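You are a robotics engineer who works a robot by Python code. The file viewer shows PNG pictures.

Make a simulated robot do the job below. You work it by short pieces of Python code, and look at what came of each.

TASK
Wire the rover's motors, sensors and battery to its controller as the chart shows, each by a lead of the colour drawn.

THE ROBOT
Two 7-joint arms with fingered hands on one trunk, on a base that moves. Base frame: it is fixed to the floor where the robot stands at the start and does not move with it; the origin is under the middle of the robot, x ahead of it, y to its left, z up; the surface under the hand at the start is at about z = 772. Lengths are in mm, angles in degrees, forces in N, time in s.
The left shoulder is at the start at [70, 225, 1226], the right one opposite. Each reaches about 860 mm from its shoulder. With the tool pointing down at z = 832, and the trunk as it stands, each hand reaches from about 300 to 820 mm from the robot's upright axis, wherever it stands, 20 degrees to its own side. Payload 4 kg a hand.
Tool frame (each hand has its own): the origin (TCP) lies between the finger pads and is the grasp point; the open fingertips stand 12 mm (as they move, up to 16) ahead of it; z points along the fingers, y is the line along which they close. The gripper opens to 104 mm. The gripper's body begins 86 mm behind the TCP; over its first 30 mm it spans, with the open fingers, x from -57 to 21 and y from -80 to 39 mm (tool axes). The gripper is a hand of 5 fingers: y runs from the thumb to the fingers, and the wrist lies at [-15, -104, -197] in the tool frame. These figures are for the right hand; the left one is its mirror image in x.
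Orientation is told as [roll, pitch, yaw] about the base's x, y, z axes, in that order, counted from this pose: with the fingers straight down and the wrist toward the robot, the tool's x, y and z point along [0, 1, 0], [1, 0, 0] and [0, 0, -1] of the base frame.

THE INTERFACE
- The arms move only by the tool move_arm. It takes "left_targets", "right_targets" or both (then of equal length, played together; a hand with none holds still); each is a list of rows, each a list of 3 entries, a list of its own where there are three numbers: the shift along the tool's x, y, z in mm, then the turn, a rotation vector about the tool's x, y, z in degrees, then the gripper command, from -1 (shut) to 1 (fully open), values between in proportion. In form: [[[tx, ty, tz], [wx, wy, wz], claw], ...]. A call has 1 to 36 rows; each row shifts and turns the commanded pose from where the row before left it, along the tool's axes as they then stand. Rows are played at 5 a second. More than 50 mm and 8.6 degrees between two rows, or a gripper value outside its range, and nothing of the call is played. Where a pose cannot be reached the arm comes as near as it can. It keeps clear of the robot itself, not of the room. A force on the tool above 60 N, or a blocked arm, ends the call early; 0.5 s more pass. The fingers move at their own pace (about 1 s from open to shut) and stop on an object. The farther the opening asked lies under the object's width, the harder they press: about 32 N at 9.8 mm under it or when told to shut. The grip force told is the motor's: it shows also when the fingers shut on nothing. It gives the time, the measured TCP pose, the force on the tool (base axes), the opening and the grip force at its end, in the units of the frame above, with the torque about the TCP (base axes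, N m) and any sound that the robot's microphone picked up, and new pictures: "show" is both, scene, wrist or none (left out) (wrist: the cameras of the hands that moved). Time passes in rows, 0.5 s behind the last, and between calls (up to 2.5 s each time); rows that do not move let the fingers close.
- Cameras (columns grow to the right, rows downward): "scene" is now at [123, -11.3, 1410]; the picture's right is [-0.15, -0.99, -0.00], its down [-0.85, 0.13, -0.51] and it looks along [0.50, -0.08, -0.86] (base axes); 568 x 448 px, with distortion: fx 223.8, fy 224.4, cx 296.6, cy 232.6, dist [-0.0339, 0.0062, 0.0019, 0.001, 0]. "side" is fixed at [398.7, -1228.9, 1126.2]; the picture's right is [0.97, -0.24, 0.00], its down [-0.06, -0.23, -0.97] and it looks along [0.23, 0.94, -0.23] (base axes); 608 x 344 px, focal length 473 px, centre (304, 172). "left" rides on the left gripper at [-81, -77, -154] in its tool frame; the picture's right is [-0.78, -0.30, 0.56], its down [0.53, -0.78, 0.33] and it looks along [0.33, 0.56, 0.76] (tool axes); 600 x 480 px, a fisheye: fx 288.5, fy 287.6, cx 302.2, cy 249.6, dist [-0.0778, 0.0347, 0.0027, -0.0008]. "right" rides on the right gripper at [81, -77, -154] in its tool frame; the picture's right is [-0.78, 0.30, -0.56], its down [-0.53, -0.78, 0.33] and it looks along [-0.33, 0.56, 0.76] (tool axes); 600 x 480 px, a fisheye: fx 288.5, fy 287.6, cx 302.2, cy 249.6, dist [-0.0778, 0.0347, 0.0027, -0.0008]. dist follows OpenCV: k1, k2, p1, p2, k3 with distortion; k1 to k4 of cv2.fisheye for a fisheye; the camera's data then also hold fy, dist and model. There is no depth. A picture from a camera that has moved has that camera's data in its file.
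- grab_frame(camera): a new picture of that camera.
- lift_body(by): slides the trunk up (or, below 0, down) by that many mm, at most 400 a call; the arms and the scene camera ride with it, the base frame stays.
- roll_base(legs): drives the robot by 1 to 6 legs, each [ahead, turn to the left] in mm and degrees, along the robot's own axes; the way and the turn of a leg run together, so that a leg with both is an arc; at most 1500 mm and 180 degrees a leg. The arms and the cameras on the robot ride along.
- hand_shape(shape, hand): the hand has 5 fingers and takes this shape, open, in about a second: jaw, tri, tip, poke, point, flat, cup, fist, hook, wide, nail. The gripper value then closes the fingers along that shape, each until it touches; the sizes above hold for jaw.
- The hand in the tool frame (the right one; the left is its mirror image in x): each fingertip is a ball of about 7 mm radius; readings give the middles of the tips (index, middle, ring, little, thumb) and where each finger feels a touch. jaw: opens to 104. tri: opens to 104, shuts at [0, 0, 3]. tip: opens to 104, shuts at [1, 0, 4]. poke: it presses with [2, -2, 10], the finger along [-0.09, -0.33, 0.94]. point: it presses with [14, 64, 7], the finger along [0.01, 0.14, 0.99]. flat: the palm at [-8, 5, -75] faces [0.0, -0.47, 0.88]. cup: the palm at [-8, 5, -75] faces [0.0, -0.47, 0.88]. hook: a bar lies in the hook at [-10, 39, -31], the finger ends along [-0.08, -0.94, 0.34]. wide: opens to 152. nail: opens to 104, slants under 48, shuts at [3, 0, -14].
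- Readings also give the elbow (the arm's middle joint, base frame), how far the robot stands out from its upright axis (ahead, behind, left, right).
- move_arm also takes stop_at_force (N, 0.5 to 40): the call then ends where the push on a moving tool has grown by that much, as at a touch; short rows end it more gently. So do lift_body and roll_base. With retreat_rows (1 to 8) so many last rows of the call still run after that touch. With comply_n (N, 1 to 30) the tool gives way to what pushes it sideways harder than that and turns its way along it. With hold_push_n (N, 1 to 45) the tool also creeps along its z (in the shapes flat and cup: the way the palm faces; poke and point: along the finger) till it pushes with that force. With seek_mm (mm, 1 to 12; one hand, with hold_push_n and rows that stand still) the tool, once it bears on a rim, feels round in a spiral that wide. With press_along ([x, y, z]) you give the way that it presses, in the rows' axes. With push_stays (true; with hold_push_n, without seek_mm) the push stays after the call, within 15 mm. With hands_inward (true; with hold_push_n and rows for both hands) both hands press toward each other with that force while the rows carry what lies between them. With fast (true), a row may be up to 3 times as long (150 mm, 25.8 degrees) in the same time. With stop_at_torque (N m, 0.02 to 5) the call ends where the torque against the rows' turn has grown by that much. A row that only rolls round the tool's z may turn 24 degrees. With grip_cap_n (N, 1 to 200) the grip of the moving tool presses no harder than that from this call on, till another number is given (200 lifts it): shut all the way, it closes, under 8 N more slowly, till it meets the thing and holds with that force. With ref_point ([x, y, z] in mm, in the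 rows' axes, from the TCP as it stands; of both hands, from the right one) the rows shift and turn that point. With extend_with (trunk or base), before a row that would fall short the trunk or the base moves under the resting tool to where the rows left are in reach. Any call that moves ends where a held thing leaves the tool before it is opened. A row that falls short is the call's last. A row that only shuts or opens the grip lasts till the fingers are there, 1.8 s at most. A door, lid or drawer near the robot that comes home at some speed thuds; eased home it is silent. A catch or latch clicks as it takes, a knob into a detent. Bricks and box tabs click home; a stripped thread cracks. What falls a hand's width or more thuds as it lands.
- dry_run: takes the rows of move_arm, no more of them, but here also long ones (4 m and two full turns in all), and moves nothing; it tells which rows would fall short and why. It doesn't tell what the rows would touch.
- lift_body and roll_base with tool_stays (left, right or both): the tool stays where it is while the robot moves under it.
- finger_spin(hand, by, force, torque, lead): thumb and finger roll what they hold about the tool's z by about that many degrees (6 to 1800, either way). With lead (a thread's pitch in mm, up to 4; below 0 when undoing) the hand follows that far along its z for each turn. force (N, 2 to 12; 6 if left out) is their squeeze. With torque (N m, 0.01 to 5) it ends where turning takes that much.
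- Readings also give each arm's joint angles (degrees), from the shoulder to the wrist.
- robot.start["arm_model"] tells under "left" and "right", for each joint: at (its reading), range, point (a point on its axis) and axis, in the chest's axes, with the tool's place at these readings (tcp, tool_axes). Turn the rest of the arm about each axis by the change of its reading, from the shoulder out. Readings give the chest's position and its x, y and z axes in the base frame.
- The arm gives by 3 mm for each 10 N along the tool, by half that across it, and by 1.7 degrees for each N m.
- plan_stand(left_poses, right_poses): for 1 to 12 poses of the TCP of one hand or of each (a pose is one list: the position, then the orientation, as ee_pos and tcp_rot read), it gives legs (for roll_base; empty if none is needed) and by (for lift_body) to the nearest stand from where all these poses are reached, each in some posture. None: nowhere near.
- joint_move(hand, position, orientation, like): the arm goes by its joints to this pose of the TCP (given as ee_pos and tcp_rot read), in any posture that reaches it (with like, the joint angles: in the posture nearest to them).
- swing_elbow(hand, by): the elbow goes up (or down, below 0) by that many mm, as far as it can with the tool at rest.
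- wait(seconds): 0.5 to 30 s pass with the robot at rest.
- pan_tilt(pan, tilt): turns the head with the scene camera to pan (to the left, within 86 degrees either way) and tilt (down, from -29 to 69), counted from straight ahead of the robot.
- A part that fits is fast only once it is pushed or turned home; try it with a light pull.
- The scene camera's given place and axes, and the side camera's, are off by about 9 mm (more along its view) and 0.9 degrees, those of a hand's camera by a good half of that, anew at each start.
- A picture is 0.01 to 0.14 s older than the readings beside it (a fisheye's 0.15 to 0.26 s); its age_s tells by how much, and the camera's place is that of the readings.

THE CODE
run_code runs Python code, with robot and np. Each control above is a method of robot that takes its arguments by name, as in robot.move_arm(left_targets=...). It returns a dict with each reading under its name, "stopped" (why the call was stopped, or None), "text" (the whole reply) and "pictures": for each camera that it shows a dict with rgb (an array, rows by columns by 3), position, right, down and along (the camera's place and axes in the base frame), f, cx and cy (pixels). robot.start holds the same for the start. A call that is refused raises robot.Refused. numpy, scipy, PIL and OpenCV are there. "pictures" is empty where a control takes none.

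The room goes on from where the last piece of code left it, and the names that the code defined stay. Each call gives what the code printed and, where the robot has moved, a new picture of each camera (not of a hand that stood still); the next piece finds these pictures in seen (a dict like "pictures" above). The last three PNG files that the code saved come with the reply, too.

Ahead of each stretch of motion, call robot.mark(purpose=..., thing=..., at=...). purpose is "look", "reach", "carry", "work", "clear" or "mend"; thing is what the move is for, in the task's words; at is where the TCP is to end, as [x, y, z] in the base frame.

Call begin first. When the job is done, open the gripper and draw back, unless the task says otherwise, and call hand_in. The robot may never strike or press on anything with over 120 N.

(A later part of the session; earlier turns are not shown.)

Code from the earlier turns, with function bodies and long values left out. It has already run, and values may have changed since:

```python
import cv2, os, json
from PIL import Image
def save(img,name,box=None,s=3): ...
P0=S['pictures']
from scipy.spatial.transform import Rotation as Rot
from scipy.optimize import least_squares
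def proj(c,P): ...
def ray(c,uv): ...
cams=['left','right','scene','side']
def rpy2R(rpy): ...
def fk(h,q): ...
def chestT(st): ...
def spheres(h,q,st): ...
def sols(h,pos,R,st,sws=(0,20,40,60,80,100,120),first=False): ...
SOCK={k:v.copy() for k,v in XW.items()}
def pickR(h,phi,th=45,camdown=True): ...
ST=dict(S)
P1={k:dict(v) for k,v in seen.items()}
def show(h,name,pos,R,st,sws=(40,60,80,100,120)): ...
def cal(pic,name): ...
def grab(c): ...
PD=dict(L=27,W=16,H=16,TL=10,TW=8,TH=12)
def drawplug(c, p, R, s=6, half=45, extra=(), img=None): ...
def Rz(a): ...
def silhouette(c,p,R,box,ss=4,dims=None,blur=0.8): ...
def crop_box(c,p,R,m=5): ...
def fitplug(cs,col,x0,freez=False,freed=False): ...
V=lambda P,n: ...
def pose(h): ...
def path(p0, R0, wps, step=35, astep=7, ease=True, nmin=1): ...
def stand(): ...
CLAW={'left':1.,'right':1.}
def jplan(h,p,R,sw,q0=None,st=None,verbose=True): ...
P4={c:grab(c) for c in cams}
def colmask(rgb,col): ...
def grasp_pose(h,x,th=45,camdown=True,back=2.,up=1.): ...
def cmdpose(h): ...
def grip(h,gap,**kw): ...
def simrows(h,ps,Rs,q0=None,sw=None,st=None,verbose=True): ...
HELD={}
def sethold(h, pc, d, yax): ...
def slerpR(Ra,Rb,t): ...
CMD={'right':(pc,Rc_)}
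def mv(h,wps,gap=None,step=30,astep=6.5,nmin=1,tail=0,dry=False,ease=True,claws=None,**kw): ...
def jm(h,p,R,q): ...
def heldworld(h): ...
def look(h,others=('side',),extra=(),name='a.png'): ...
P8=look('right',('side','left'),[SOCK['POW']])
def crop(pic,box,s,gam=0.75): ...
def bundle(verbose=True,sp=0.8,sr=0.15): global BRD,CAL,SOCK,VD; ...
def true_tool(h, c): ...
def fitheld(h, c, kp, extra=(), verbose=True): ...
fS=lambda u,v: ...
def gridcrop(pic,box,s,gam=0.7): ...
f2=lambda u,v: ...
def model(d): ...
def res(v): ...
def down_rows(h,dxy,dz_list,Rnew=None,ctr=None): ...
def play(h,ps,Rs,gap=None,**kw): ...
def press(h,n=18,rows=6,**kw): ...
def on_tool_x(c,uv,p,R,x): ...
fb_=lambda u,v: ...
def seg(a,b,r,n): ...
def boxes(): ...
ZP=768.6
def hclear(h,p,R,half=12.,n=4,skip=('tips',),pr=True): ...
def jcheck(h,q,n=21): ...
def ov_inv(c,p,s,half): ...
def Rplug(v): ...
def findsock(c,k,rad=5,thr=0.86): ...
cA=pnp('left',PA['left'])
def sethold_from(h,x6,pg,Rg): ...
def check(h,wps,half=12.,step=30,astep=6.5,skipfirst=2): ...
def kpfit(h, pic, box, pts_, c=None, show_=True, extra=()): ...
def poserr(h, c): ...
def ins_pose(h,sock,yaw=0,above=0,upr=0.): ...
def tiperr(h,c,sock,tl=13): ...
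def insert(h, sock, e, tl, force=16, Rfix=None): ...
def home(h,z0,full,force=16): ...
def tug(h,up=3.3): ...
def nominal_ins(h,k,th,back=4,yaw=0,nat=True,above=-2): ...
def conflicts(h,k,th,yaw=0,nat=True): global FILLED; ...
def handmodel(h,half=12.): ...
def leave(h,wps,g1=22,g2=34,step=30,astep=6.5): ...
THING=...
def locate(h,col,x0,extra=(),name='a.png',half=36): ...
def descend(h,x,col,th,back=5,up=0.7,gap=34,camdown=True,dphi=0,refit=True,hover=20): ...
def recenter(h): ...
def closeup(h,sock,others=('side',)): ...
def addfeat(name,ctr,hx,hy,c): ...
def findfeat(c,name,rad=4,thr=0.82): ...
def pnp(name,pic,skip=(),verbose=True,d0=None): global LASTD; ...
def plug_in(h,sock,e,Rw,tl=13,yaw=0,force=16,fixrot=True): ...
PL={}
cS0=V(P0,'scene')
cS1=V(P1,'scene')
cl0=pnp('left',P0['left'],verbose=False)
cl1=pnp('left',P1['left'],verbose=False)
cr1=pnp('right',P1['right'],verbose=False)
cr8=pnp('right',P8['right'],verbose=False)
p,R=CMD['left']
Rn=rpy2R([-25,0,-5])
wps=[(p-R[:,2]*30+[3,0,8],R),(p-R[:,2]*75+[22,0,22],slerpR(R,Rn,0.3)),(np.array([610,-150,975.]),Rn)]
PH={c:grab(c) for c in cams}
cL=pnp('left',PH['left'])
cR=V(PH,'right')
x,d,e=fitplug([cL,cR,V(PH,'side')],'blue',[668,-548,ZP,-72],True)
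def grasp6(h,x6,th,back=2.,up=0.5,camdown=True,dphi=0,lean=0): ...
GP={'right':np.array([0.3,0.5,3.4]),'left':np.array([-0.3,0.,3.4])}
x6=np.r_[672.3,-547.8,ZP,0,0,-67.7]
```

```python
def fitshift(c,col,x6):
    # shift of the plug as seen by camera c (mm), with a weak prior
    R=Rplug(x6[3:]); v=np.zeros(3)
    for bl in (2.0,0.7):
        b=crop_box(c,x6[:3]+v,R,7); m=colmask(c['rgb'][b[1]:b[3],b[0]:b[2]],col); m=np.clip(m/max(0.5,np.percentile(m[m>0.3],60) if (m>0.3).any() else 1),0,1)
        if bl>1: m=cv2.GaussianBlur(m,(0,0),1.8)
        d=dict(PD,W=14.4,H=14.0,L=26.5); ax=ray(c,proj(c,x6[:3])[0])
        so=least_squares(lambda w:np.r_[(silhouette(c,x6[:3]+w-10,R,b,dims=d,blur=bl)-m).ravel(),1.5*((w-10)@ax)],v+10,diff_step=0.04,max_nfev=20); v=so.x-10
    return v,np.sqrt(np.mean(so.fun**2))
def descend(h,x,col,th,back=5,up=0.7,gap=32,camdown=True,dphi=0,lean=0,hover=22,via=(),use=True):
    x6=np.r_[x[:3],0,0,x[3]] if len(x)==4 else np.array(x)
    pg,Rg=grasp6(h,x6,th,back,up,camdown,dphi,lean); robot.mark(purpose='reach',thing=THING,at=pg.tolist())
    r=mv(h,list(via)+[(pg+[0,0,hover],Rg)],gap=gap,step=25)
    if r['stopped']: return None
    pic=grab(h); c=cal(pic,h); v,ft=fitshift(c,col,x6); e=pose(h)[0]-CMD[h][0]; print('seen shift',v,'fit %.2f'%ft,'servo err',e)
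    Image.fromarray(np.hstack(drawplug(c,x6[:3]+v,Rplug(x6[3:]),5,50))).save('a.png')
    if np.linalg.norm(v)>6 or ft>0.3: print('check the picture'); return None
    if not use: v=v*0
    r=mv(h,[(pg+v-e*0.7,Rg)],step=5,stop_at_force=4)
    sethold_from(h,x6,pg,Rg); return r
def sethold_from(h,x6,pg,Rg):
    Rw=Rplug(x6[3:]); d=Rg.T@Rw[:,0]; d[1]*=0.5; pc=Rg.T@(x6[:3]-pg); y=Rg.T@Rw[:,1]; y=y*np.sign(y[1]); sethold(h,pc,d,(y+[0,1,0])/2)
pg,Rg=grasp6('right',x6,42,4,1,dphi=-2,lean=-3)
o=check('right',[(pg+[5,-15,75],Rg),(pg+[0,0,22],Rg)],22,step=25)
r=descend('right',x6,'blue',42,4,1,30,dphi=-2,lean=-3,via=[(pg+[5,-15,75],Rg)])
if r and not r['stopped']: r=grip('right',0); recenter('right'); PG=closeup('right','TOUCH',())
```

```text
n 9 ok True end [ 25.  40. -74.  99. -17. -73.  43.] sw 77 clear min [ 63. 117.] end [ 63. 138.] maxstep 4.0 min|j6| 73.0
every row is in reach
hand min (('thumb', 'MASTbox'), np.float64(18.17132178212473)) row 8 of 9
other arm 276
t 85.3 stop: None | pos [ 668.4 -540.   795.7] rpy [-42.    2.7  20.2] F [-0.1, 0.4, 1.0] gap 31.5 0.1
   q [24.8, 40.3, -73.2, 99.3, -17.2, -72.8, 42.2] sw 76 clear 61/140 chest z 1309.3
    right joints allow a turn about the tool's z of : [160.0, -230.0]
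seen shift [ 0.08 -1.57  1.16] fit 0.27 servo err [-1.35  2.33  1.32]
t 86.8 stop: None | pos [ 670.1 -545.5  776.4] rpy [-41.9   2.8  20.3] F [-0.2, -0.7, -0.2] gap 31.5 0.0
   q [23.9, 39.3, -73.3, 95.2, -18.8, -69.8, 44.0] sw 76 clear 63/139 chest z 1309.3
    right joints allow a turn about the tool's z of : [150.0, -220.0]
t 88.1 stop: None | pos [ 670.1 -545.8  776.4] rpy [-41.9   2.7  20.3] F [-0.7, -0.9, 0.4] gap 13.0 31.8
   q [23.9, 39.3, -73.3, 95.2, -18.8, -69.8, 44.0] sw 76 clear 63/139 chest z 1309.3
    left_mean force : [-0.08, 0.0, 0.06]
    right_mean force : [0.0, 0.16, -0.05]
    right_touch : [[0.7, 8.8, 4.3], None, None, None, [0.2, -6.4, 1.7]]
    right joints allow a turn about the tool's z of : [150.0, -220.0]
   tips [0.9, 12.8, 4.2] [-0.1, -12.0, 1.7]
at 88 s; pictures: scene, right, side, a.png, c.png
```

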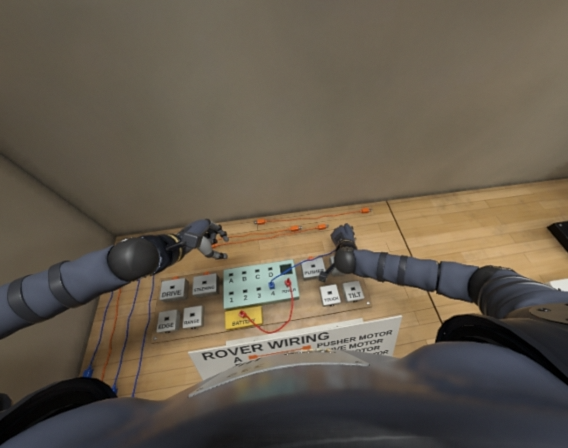

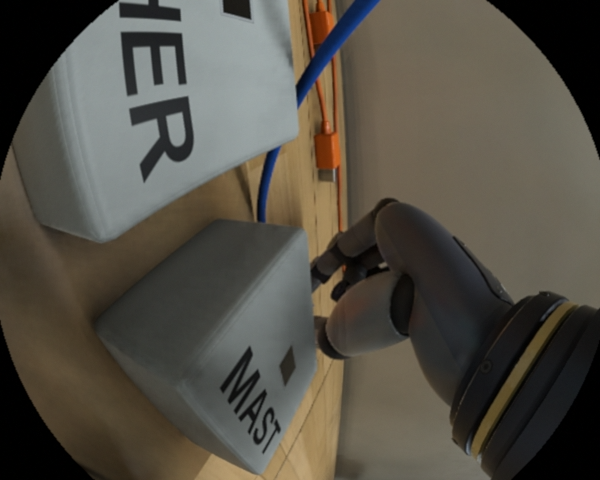

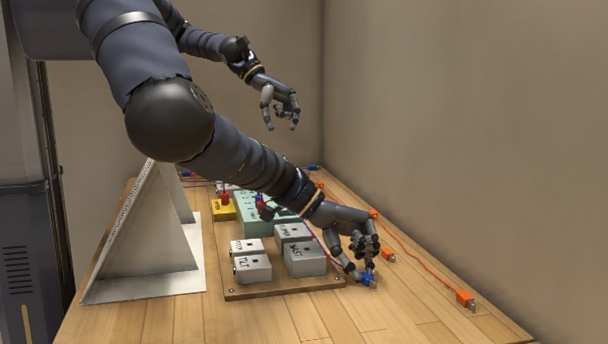

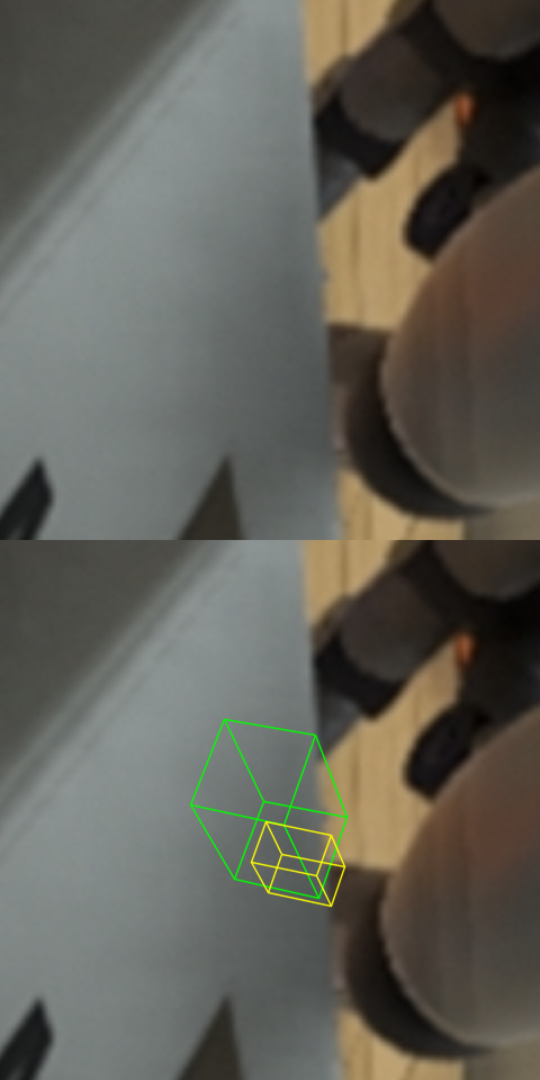

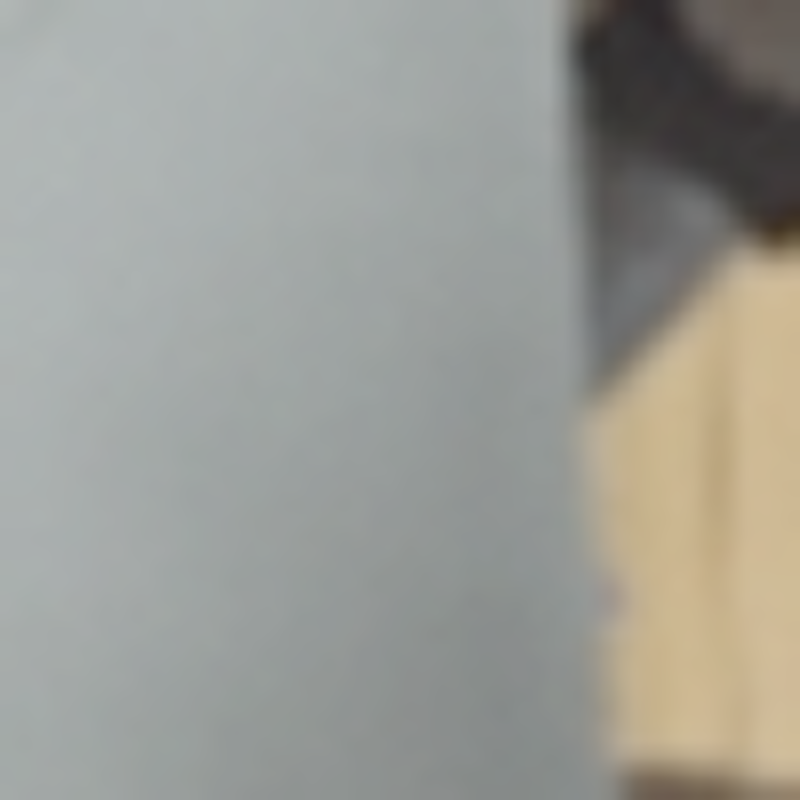

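```python
print(CMD['right'][0],pg,cmdpose('right')[0])
PS=grab('side'); c=cal(PS,'side'); p,R=pose('right'); tips=[p+R@np.array(t) for t in ST['right_fingertips']]; print(tips[0],tips[4])
Image.fromarray(np.hstack(drawplug(c,x6[:3],Rplug(x6[3:]),14,25,extra=tips))).save('a.png')
```

```text
[ 670.76 -545.5   772.58] [ 669.74 -542.3   772.35] [ 670.33 -545.54  774.25]
[ 682.65 -543.43  772.1 ] [ 659.21 -551.11  775.81]
at 88 s; pictures: scene, side, a.png
```

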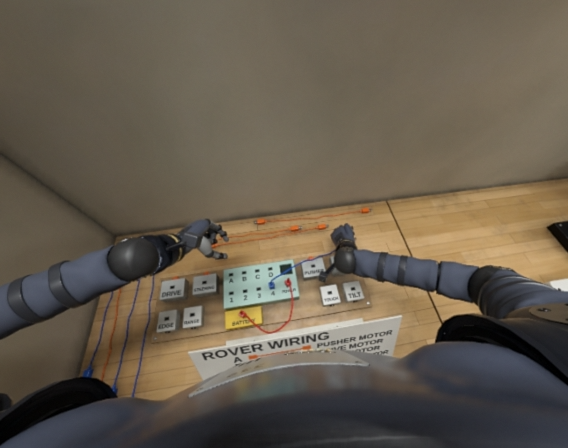

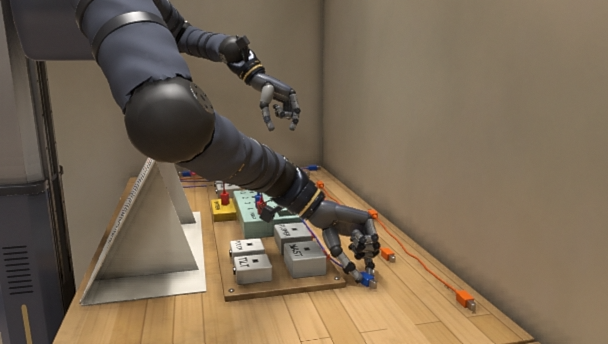

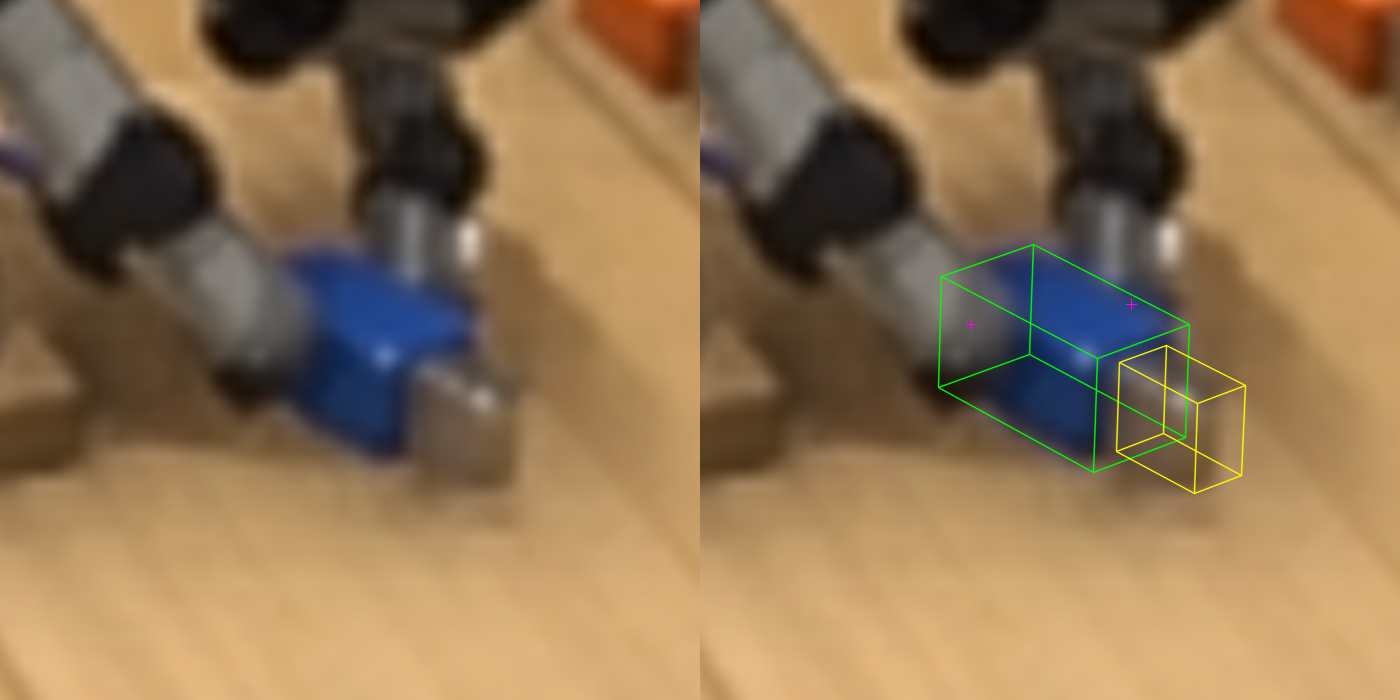

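```python
robot.mark(purpose='mend',thing=THING,at=[670,-544,772])
r=grip('right',22)
p,R=CMD['right']; r=mv('right',[(p+[-0.8,1.0,-4.6],R)],step=2.5,stop_at_force=4)
print(cmdpose('right')[0],CMD['right'][0])
if not r['stopped'] and pose('right')[0][2]<773.3: r=grip('right',0); recenter('right')
PS=grab('side'); c=cal(PS,'side'); p,R=pose('right'); tips=[p+R@np.array(t) for t in ST['right_fingertips']]; print(tips[0],tips[4])
Image.fromarray(np.hstack(drawplug(c,x6[:3],Rplug(x6[3:]),10,25,extra=tips))).save('a.png')
```

```text
t 89.4 stop: None | pos [ 669.8 -546.2  774.7] rpy [-41.8   2.7  20.2] F [0.5, 0.7, 0.0] gap 19.8 0.2
   q [23.9, 39.2, -73.3, 95.0, -18.9, -69.7, 44.0] sw 76 clear 63/138 chest z 1309.3
    left_mean force : [0.23, -0.36, 0.03]
    right_mean force : [-0.08, -0.02, -0.05]
    right joints allow a turn about the tool's z of : [150.0, -220.0]
   tips [-0.2, 17.6, 4.1] [0.0, -18.8, 2.5]
t 90.7 stop: stopped in row 3 (right hand): the force on the tool changed by as much as was asked; the commanded pose now lies on the row's line, as far along as the tool got | pos [ 671.6 -544.7  772.8] rpy [-42.    2.6  20.3] F [-0.7, -1.2, 1.0] gap 20.2 0.1
   q [23.8, 38.8, -73.3, 94.4, -19.2, -69.5, 44.2] sw 76 clear 62/138 chest z 1309.3
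    right_touch : [[3.1, 19.7, 12.6], None, None, None, None]
    right joints allow a turn about the tool's z of : [150.0, -220.0]
    stopped in row 3 (right hand) : the force on the tool changed by as much as was asked; the commanded pose now lies on the row's line, as far along as the tool got
[ 669.97 -544.87  772.87] [ 669.97 -544.87  772.87]
[ 688.98 -541.33  769.05] [ 654.51 -552.8   771.77]
at 91 s; pictures: scene, right, side, a.png
```

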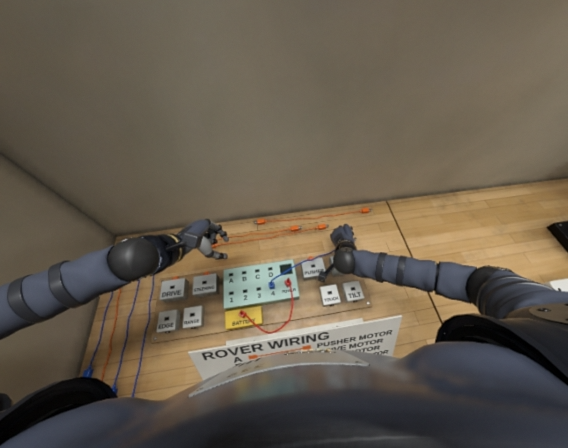

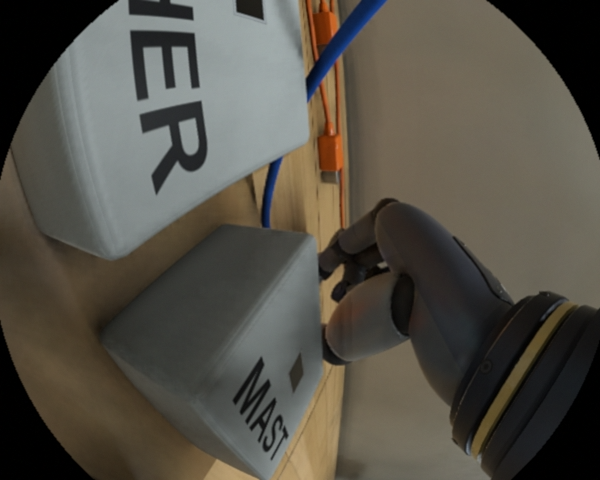

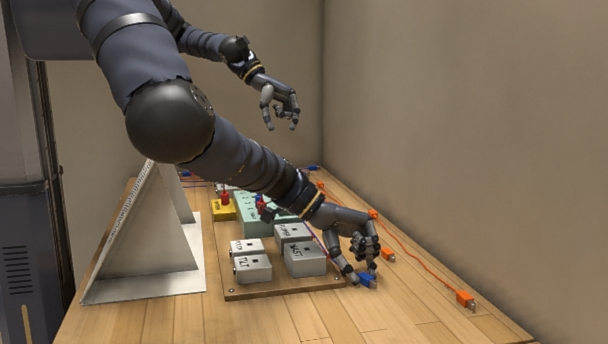

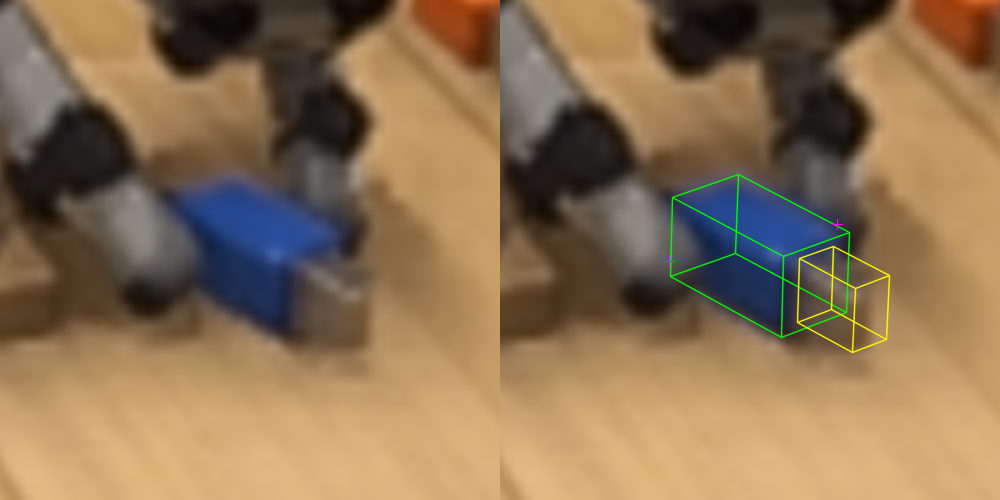

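```python
r=grip('right',0); p,R=pose('right'); sethold_from('right',x6,p,R); recenter('right'); CMD['right']=cmdpose('right'); print(HELD['right'],CMD['right'][0])
p,R=CMD['right']; pt_,Rt_=ins_pose('right','TOUCH',0,22); hclear('right',*ins_pose('right','TOUCH',0,-2)); hclear('right',pt_,Rt_)
wps=[(p+[0,0,45],R),(np.array([610,-560,885.]),slerpR(R,Rt_,0.45)),(np.array([520,-500,890.]),slerpR(R,Rt_,0.95)),(pt_+[5,-10,18],Rt_),(pt_,Rt_)]
o=check('right',wps); print([x[0][4:].round().astype(int).tolist() for x in o])
for sw,q,a,b in sols('right',pt_,Rt_,stand(),(20,35,50,65,80)): print(sw,q.round(),round(a),round(b))
```

```text
t 92.0 stop: None | pos [ 668.9 -545.1  772.7] rpy [-41.9   2.8  20.3] F [0.6, 0.5, 0.1] gap 10.7 14.8
   q [23.7, 38.9, -73.3, 94.6, -19.2, -69.6, 44.1] sw 76 clear 62/139 chest z 1309.3
    left_mean force : [0.11, -0.11, -0.12]
    right_mean force : [0.27, 0.18, 1.08]
    right_touch : [[1.4, 9.6, 4.5], None, None, None, [0.0, -6.4, 3.4]]
    right joints allow a turn about the tool's z of : [150.0, -220.0]
   tips [0.1, 13.0, 3.8] [-0.2, -12.3, 2.8]
(array([-0.11,  0.35,  5.47]), array([[-0.75, -0.  , -0.67],
       [ 0.02,  1.  , -0.02],
       [ 0.67, -0.03, -0.75]])) [ 669.85 -545.01  772.98]
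little/TILTbox 5, ring/TILTbox 9, thumb/TOUCHbox 11, index/TOUCHbox 13
cam/chart 24, little/TILTbox 29, ring/TILTbox 33, bracket/chart 33
n 20 ok True end [-20.  59. -40. 115.  -7.  -4.  98.] sw 72 clear min [ 15. 139.] end [ 15. 305.] maxstep 10.0 min|j6| 2.0
every row is in reach
hand min (('cam', 'chart'), np.float64(23.882052890232536)) row 19 of 20
other arm 272
[[-18, -71, 43], [-16, -75, 40], [-10, -73, 41], [-4, -70, 43], [1, -67, 46], [6, -62, 49], [10, -57, 52], [13, -51, 56], [16, -44, 60], [18, -37, 64], [18, -30, 69], [16, -23, 75], [13, -17, 82], [7, -12, 91], [1, -7, 99], [-2, -2, 103], [-3, -3, 102], [-4, -4, 101], [-6, -4, 99], [-7, -4, 98]]
20 [-37.  19.   2. 115.  72. -43.  -9.] 15 305
35 [-36.  31.  -6. 115.  74. -31.  -2.] 15 305
50 [-33.  43. -17. 115.  74. -18.   6.] 15 305
65 [-26.  54. -31. 115.  55.  -6.  33.] 15 305
80 [ -9.  63. -54. 115. 117.   8. -21.] 15 305
at 92 s; pictures: scene, right, side
```

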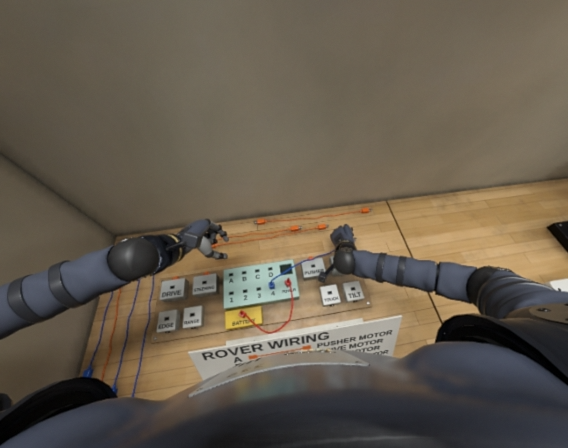

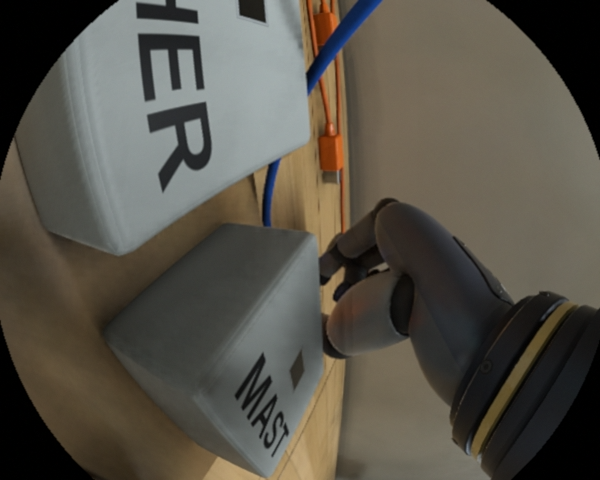

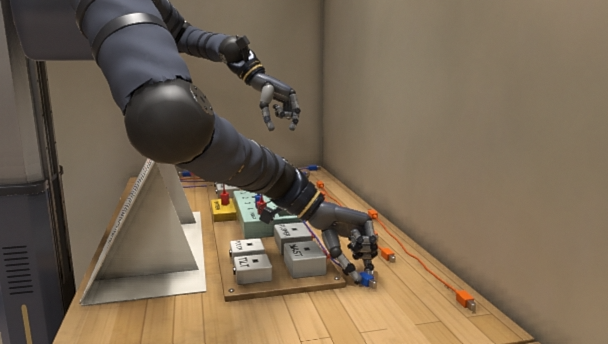

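```python
wps=[(p+[0,0,45],R),(np.array([625,-565,880.]),slerpR(R,Rt_,0.35)),(np.array([560,-535,905.]),slerpR(R,Rt_,0.75))]
o=check('right',wps); pj=pt_+[12,-18,22]
qs=jplan('right',pj,Rt_,42,q0=o[-1][0])
def jcheck(h,q,q0=None,n=21,half=12):
    q0=np.array(ST[h+'_joint angles'] if q0 is None else q0); st=stand(); Rc,tc=chestT(st); w=None; oth='left' if h=='right' else 'right'; Co,ro,_=spheres(oth,ST[oth+'_joint angles'],st); dm=1e9
    for t in np.linspace(0,1,n):
        qq=q0+(q-q0)*t; p,R,_,_=fk(h,qq); o=hclear(h,Rc@p+tc,Rc@R,half,pr=False,skip=())
        if w is None or o[1]<w[1]: w=o+(t,)
        C,r_,_=spheres(h,qq,st); dm=min(dm,(np.linalg.norm(C[:,None]-Co[None],axis=2)-r_[:,None]-ro[None]).min())
    print('hand min',w[0],round(w[1]),'at',round(w[2],2),'other arm %.0f'%dm)
jcheck('right',qs[0],o[-1][0])
ps,Rs=path(pj,Rt_,[(pt_,Rt_),(pt_-[0,0,25],Rt_)],10); simrows('right',ps,Rs,qs[0]);
```

```text
n 14 ok True end [  6.  82. -53. 124.  16. -17.  82.] sw 87 clear min [ 62. 139.] end [ 91. 237.] maxstep 6.0 min|j6| 17.0
every row is in reach
hand min (('thumb', 'MASTbox'), np.float64(47.56834124073029)) row 2 of 14
other arm 275
[-36.  38.  -6. 117.  76. -28.   3.] min clear [ 27. 237.] tcp [[560, -535, 905], [556, -496, 891], [548, -466, 881], [536, -447, 874], [522, -441, 868], [505, -448, 862]]
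hand min ('cam', 'chart') 35 at 1.0 other arm 312
n 7 ok True end [-33.  35. -12. 110.  80. -24.  -7.] sw 40 clear min [ 15. 296.] end [ 26. 305.] maxstep 3.0 min|j6| 24.0
at 92 s; pictures: scene, side
```

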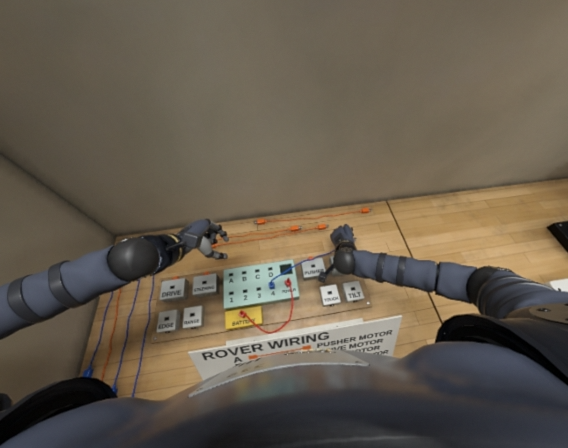

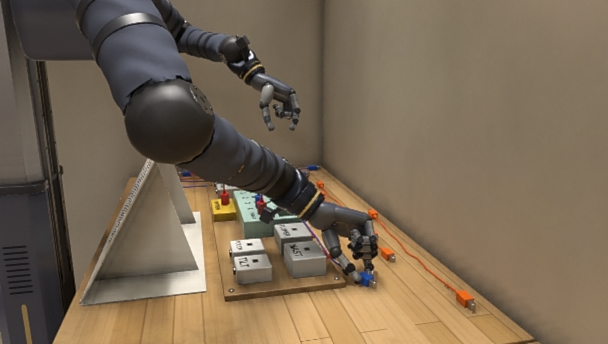

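```python
wps[1]=(np.array([625,-548,880.]),wps[1][1]); wps[2]=(np.array([560,-525,905.]),wps[2][1])
robot.mark(purpose='carry',thing=THING,at=pt_.tolist())
r=mv('right',wps)
if not r['stopped'] and r['right_finger_gap']>6:
    qs=jplan('right',pj,Rt_,42); jcheck('right',qs[0]); r=jm('right',pj,Rt_,qs[0])
    r=mv('right',[(pt_+[3,-3,8],Rt_),(pt_,Rt_)],step=15)
PG=closeup('right','TOUCH')
```

```text
t 95.2 stop: None | pos [ 561.9 -524.4  908. ] rpy [25.7 -1.3  6.2] F [-0.2, 0.3, -0.6] gap 10.9 14.4
   q [5.1, 80.0, -51.7, 124.8, 19.1, -19.4, 78.4] sw 85 clear 93/235 chest z 1309.4
    right_touch : [[1.3, 9.1, 3.8], None, None, None, [0.0, -6.8, 3.5]]
    right joints allow a turn about the tool's z of : [130.0, -10.0]
[-36.  38.  -6. 117.  76. -28.   3.] min clear [ 27. 235.] tcp [[561, -525, 907], [556, -489, 893], [547, -461, 883], [535, -444, 876], [522, -439, 869], [505, -448, 862]]
hand min ('cam', 'chart') 35 at 1.0 other arm 309
t 97.3 stop: None | pos [ 503.5 -447.2  863.7] rpy [48.5  0.9  1.4] F [0.4, -0.2, 0.0] gap 10.9 14.2
   q [-35.5, 39.1, -6.9, 117.0, 76.7, -27.7, 2.8] sw 43 clear 27/293 chest z 1309.6
    right_touch : [[0.5, 9.4, 3.7], None, None, None, [-0.4, -6.7, 3.0]]
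t 98.6 stop: None | pos [ 492.2 -429.1  841. ] rpy [48.4  0.9  1.6] F [-0.2, -0.4, -0.2] gap 10.9 14.2
   q [-35.3, 36.2, -10.7, 114.6, 75.0, -25.3, -0.1] sw 41 clear 14/306 chest z 1309.6
    right_touch : [[1.1, 9.4, 4.3], None, None, None, [-0.5, -7.2, 3.3]]
    right joints allow a turn about the tool's z of : [100.0, 0.0]
at 99 s; pictures: scene, right, side, a.png, c.png
```

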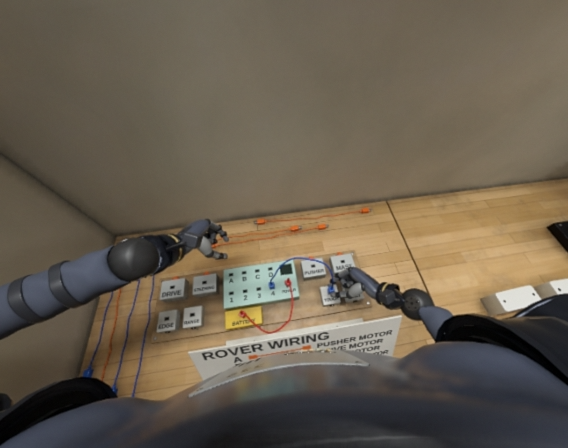

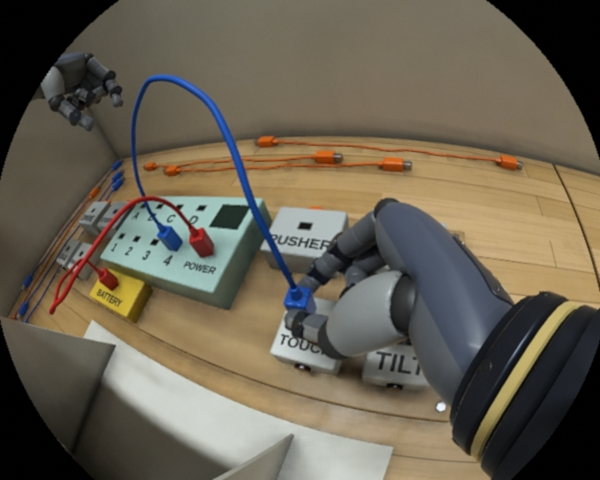

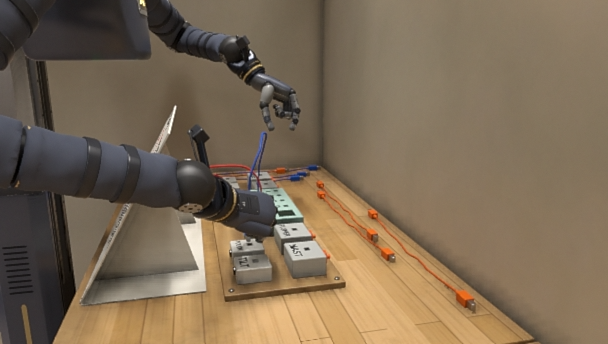

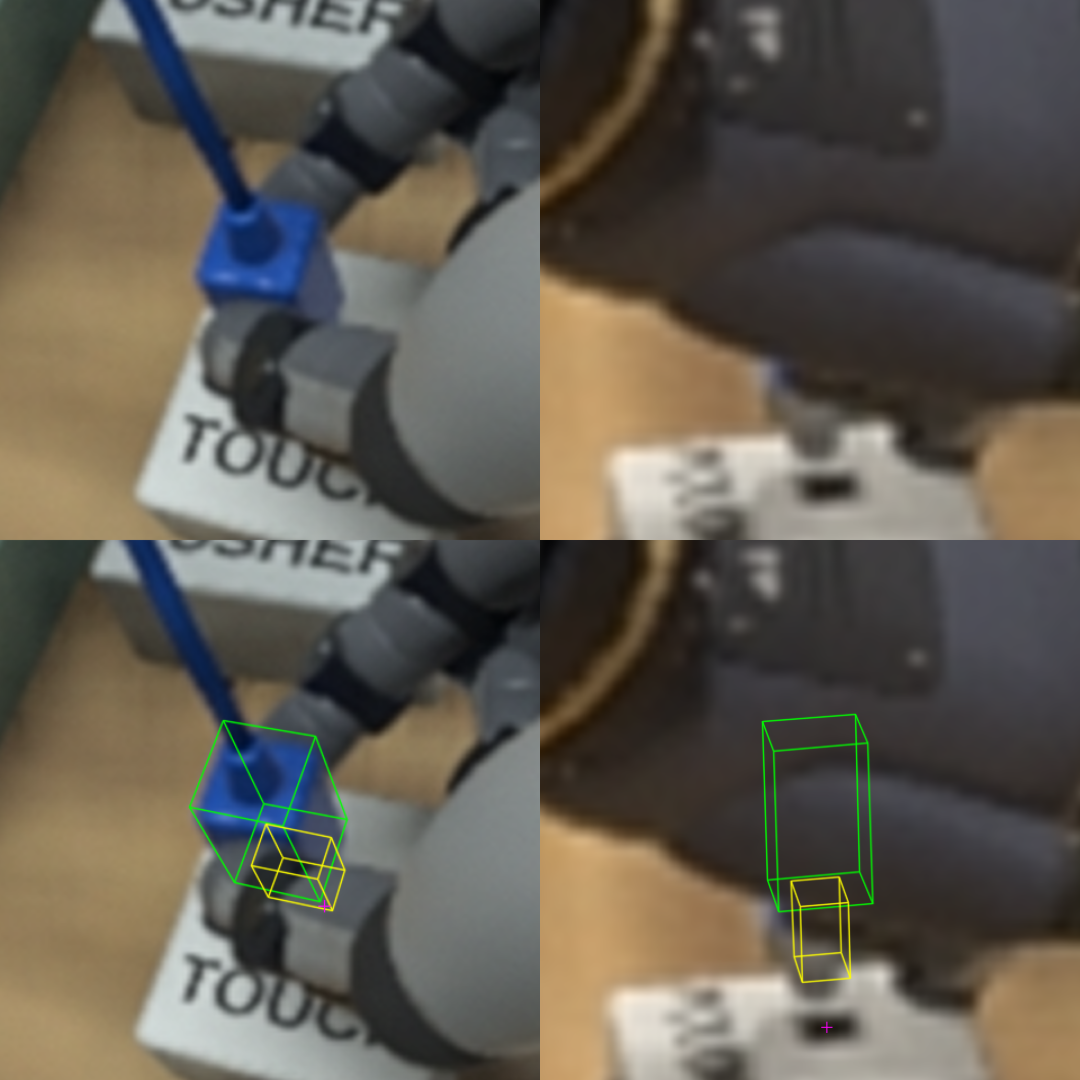

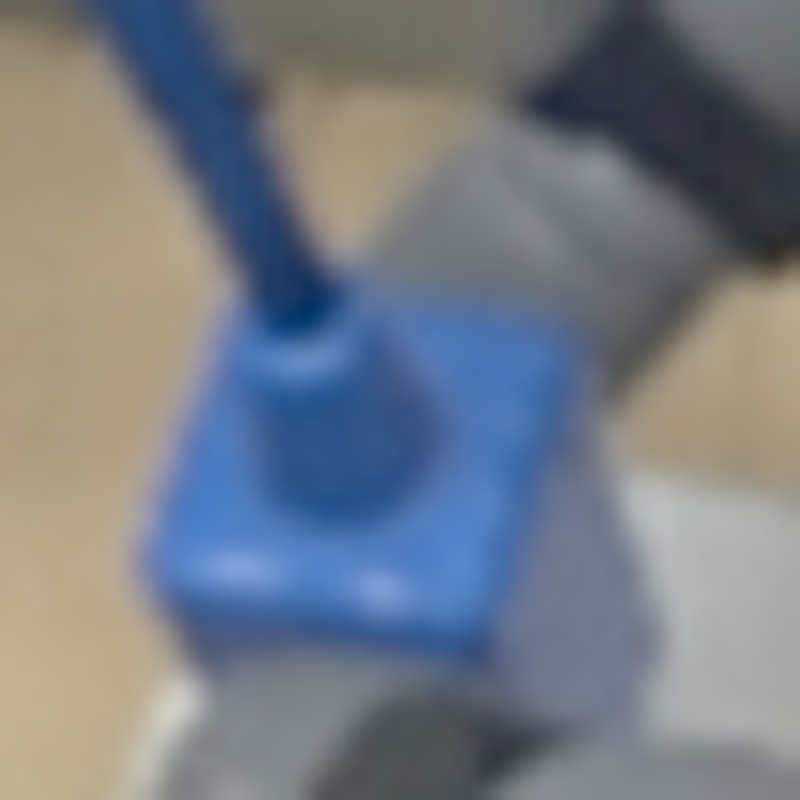

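```python
def fitheld(h,c,kp,extra=(),verbose=True,sax=2.0):
    pt,Rt=true_tool(h,c); pc,Rp=HELD[h]
    def un(v): return pc+Rp@v[:3],Rp@Rot.from_rotvec(np.radians(v[3:])).as_matrix()
    def res(v):
        a,B=un(v); r=[]
        for cc,uv,X,s in [(c,)+tuple(k) for k in kp]+list(extra): r+=list((proj(cc,pt+Rt@(a+B@np.array(X,float)))[0]-uv)/s)
        return np.r_[r,v[0]/sax,v[1]/1.2,v[2]/2,v[3:]/8]
    so=least_squares(res,np.zeros(6),loss='soft_l1'); HELD[h]=un(so.x)
    if verbose: print('held change',so.x,'res',so.fun[:-6].round(1))
    return pt+Rt@HELD[h][0],Rt@HELD[h][1]
def lookpx(P,cam,h,u,v):
    # pixel of camera 'cam' for a point (u,v) in its 540 px panel of look()
    cc=V(P,cam); pw,_=heldworld(h); half=int(np.clip(45*cc['f']/np.linalg.norm(cc['position']-pw),16,60)); return cc,ov_inv(cc,pw,270/half,half)(u,v)
cc,uv=lookpx(PG,'side','right',275,448)
c=kpfit('right',PG['right'],(275,268),[(585,335),(235,280),(135,585),(485,660),(345,435),(303,330),(668,645)],extra=[(cc,uv,(27,0,0),0.5)])
e,Rw=tiperr('right',c,'TOUCH',13.5)
```

```text
pnp right 20 ['1', '2', '3', 'DRIVE', 'STEER', 'PUSH', 'EDGE', 'RANGE'] [-0.81 -0.2  -0.09 -0.08  0.11  0.16] res med 0.10 max 0.35
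held change [ 3.23 -0.87 -0.02 -1.51  1.34 -1.11] res [-0.9 -0.1  0.9 -0.1  0.1 -0.1 -1.3 -1.2  1.3  2.5  0.2  0.2  0.2 -1.4 -0.8 -0.3]
held [-2.51 -0.46  7.67] [-0.73 -0.    0.68] [0. 1. 0.]
tip-socket [-2.13  2.2   6.38] axis [-0.02  0.03 -1.  ] yaw 1.5
at 99 s; pictures: k.png
```

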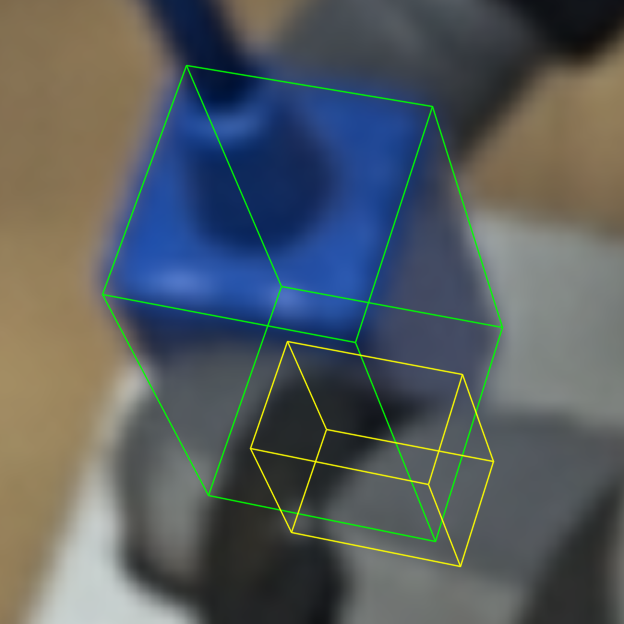

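```python
zz=plug_in('right','TOUCH',e,Rw,13.5)
PG=look('right',('side',),[SOCK['TOUCH']])
```

```text
t 99.4 stop: None | pos [ 495.7 -430.5  840. ] rpy [47.2  0.2  0.5] F [-0.1, -0.2, 0.4] gap 10.9 14.4
   q [-35.7, 35.3, -10.2, 114.8, 72.0, -24.7, 1.4] sw 40 clear 14/305 chest z 1309.6
    right_touch : [[0.9, 9.5, 4.2], None, None, None, [0.2, -7.4, 2.9]]
    right joints allow a turn about the tool's z of : [100.0, 0.0]
pnp right 24 ['B', '1', '2', '3', 'DRIVE', 'STEER', 'PUSH', 'EDGE', 'RANGE'] [-0.35  0.73  0.75 -0.09  0.07  0.15] res med 0.10 max 0.36
tip-socket [ 1.69 -0.06  3.99] axis [-0.01  0.01 -1.  ] yaw 0.5
t 101.9 stop: stopped in row 10 (right hand): the force on the tool changed by as much as was asked; the commanded pose now lies on the row's line, as far along as the tool got | pos [ 493.3 -429.3  826.9] rpy [47.3  0.2  0.5] F [0.3, 0.0, 2.2] gap 9.7 31.9
   q [-34.6, 35.4, -12.0, 112.0, 75.4, -23.1, -2.5] sw 41 clear 19/306 chest z 1309.5
    right_touch : [[0.9, 8.9, 4.5], None, None, None, [0.7, -6.1, 3.0]]
    right joints allow a turn about the tool's z of : [110.0, 0.0]
    stopped in row 10 (right hand) : the force on the tool changed by as much as was asked; the commanded pose now lies on the row's line, as far along as the tool got
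   went 13.1, tip in 9.1 of 13.5
t 103.4 stop: None | pos [ 494.  -431.8  818.9] rpy [47.6 -0.   0.5] F [-3.0, -0.8, 16.6] gap 10.2 32.0
   q [-33.8, 35.4, -12.9, 110.3, 78.7, -22.2, -5.8] sw 42 clear 23/305 chest z 1309.8
    left_mean force : [0.05, 0.15, -0.25]
    right_mean force : [-1.5, -0.86, 9.37]
    right_touch : [[2.5, 9.9, 3.5], None, None, None, [2.6, -6.9, 3.2]]
    right joints allow a turn about the tool's z of : [0.0, 0.0]
    heard : snap
   sank 8.0 cmd [ 493.46 -430.76  812.09]
   total 21.1 of 17.5
t 104.4 stop: None | pos [ 493.  -429.8  821.6] rpy [47.3  0.4  0.5] F [0.6, 0.4, -4.8] gap 10.3 30.2
   q [-34.4, 35.3, -12.4, 111.5, 75.6, -22.8, -2.9] sw 41 clear 20/306 chest z 1310.3
    right_touch : [[1.0, 8.5, 4.6], None, None, None, [-0.2, -7.7, 3.2]]
    right joints allow a turn about the tool's z of : [0.0, 0.0]
at 104 s; pictures: scene, right, side, a.png
```

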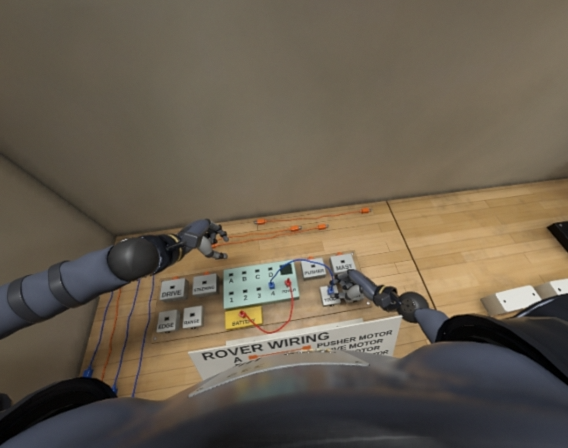

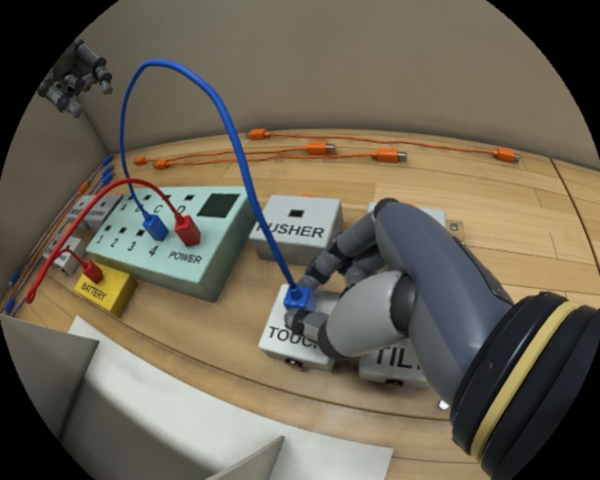

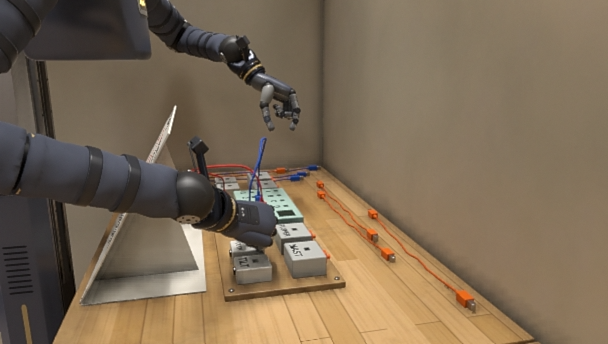

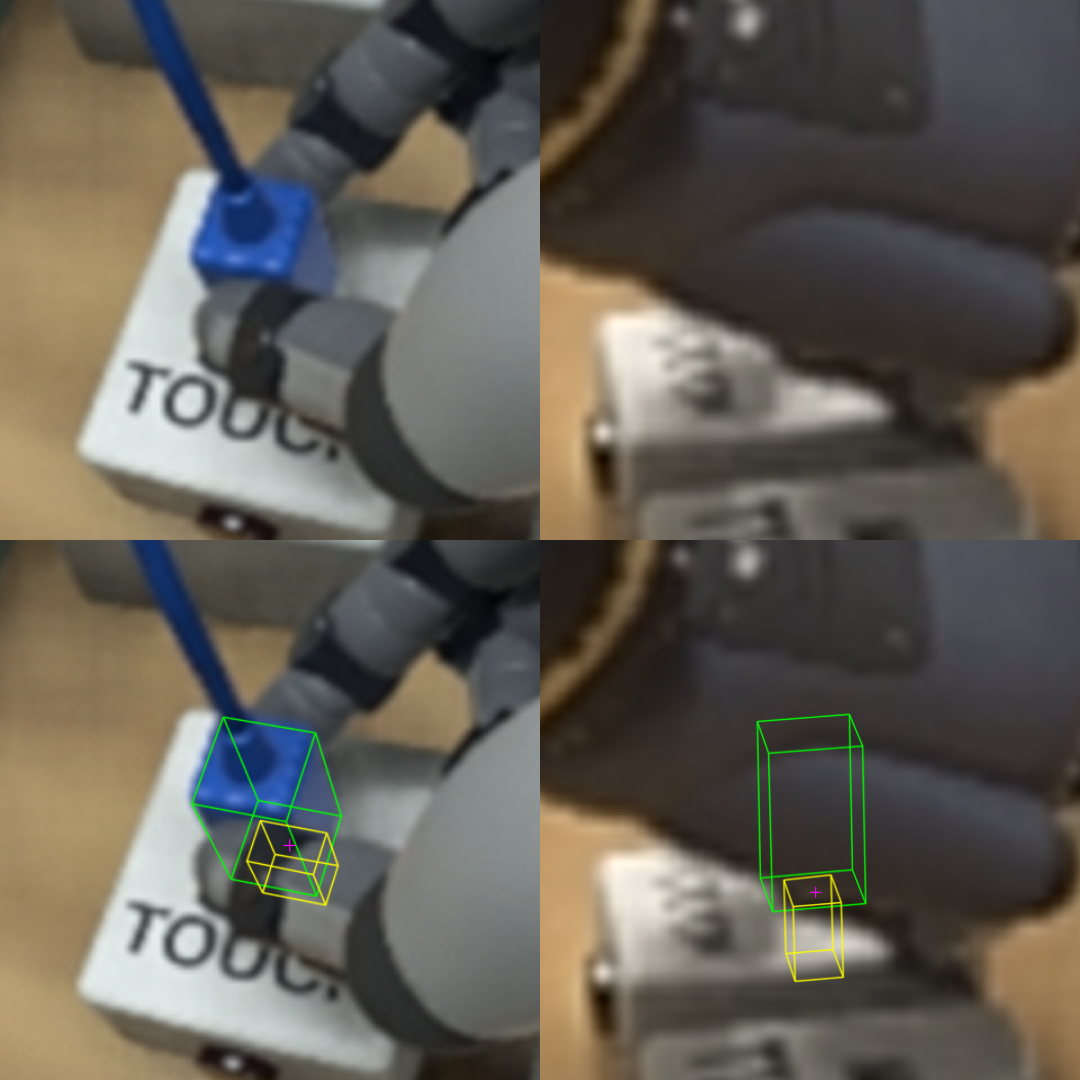

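```python
P={c:grab(c) for c in('scene','side','left','right')}
Image.fromarray(cv2.resize(P['scene']['rgb'],None,fx=2.5,fy=2.5,interpolation=cv2.INTER_CUBIC)).save('a.png')
Image.fromarray(cv2.resize(P['side']['rgb'],None,fx=2.5,fy=2.5,interpolation=cv2.INTER_CUBIC)).save('b.png')
Image.fromarray(np.hstack([cv2.resize(P[c]['rgb'],None,fx=1.5,fy=1.5,interpolation=cv2.INTER_CUBIC) for c in('left','right')])).save('c.png')
print(PL); print(SOCK); print(HELD,GP,CMD,CLAW,THING)
```

```text
{'L1n': array([290.32, 155.17, 768.6 , 177.76]), 'L2n': array([322.12, 211.55, 768.6 , 176.34]), 'L4n': array([380.49, 292.65, 768.6 , 176.18]), 'L3n': array([268.13, 249.21, 768.6 , 190.05]), 'L1f': array([707.66, 148.87, 768.6 ,   1.15]), 'L2f': array([739.52, 192.91, 768.6 ,  -0.66]), 'L3f': array([683.22, 258.27, 768.6 ,   1.98]), 'L4f': array([797.29, 271.33, 768.6 ,   0.66]), 'O1l': array([762.63,  57.75, 768.6 ,  88.77]), 'O2l': array([736.91, -45.59, 768.6 ,  89.55]), 'O3l': array([ 811.79, -233.97,  768.6 ,   85.56]), 'O1r': array([ 759.46, -358.77,  768.6 ,  -90.37]), 'O2r': array([ 750.63, -461.8 ,  768.6 ,  -84.71]), 'O3r': array([ 795.76, -649.11,  768.6 ,  -87.87])}
{'A': array([ 596.49, -126.34,  812.84]), 'B': array([ 596.39, -168.34,  812.84]), 'C': array([ 596.29, -210.34,  812.84]), 'D': array([ 596.19, -252.34,  812.84]), '1': array([ 536.49, -126.19,  812.84]), '2': array([ 536.39, -168.19,  812.84]), '3': array([ 536.29, -210.19,  812.84]), '4': array([ 536.19, -252.19,  812.84]), 'POW': array([ 536.08, -301.19,  812.84]), 'BAT': array([ 470.22, -156.04,  794.84]), 'DRIVE': array([585.93,  58.69, 808.84]), 'STEER': array([585.69, -41.31, 808.84]), 'PUSH': array([ 584.87, -391.31,  808.84]), 'MAST': array([ 584.63, -491.31,  808.84]), 'EDGE': array([493.95,  68.91, 800.84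]), 'RANGE': array([493.78,  -6.09, 800.84]), 'TOUCH': array([ 492.78, -426.09,  800.84]), 'TILT': array([ 492.61, -501.09,  800.84])}
{'right': (array([-2.51, -0.46,  7.67]), array([[-0.73,  0.  , -0.68],
       [-0.  ,  1.  ,  0.  ],
       [ 0.68,  0.  , -0.73]])), 'left': (array([ 1.36, -1.59,  7.48]), array([[ 0.75,  0.  , -0.66],
       [-0.03,  1.  , -0.03],
       [ 0.66,  0.04,  0.75]]))} {'right': array([0.3, 0.5, 3.4]), 'left': array([-0.3,  0. ,  3.4])} {'right': (array([ 493.46, -430.76,  822.21]), array([[-0.  ,  1.  , -0.01],
       [ 0.68,  0.01,  0.73],
       [ 0.73, -0.  , -0.68]])), 'left': (array([ 610., -150.,  975.]), array([[ 0.08,  1.  , -0.04],
       [ 0.9 , -0.09, -0.42],
       [-0.42,  0.  , -0.91]]))} {'left': -0.34615384615384615, 'right': -1.0} blue lead
at 104 s; pictures: a.png, b.png, c.png
```

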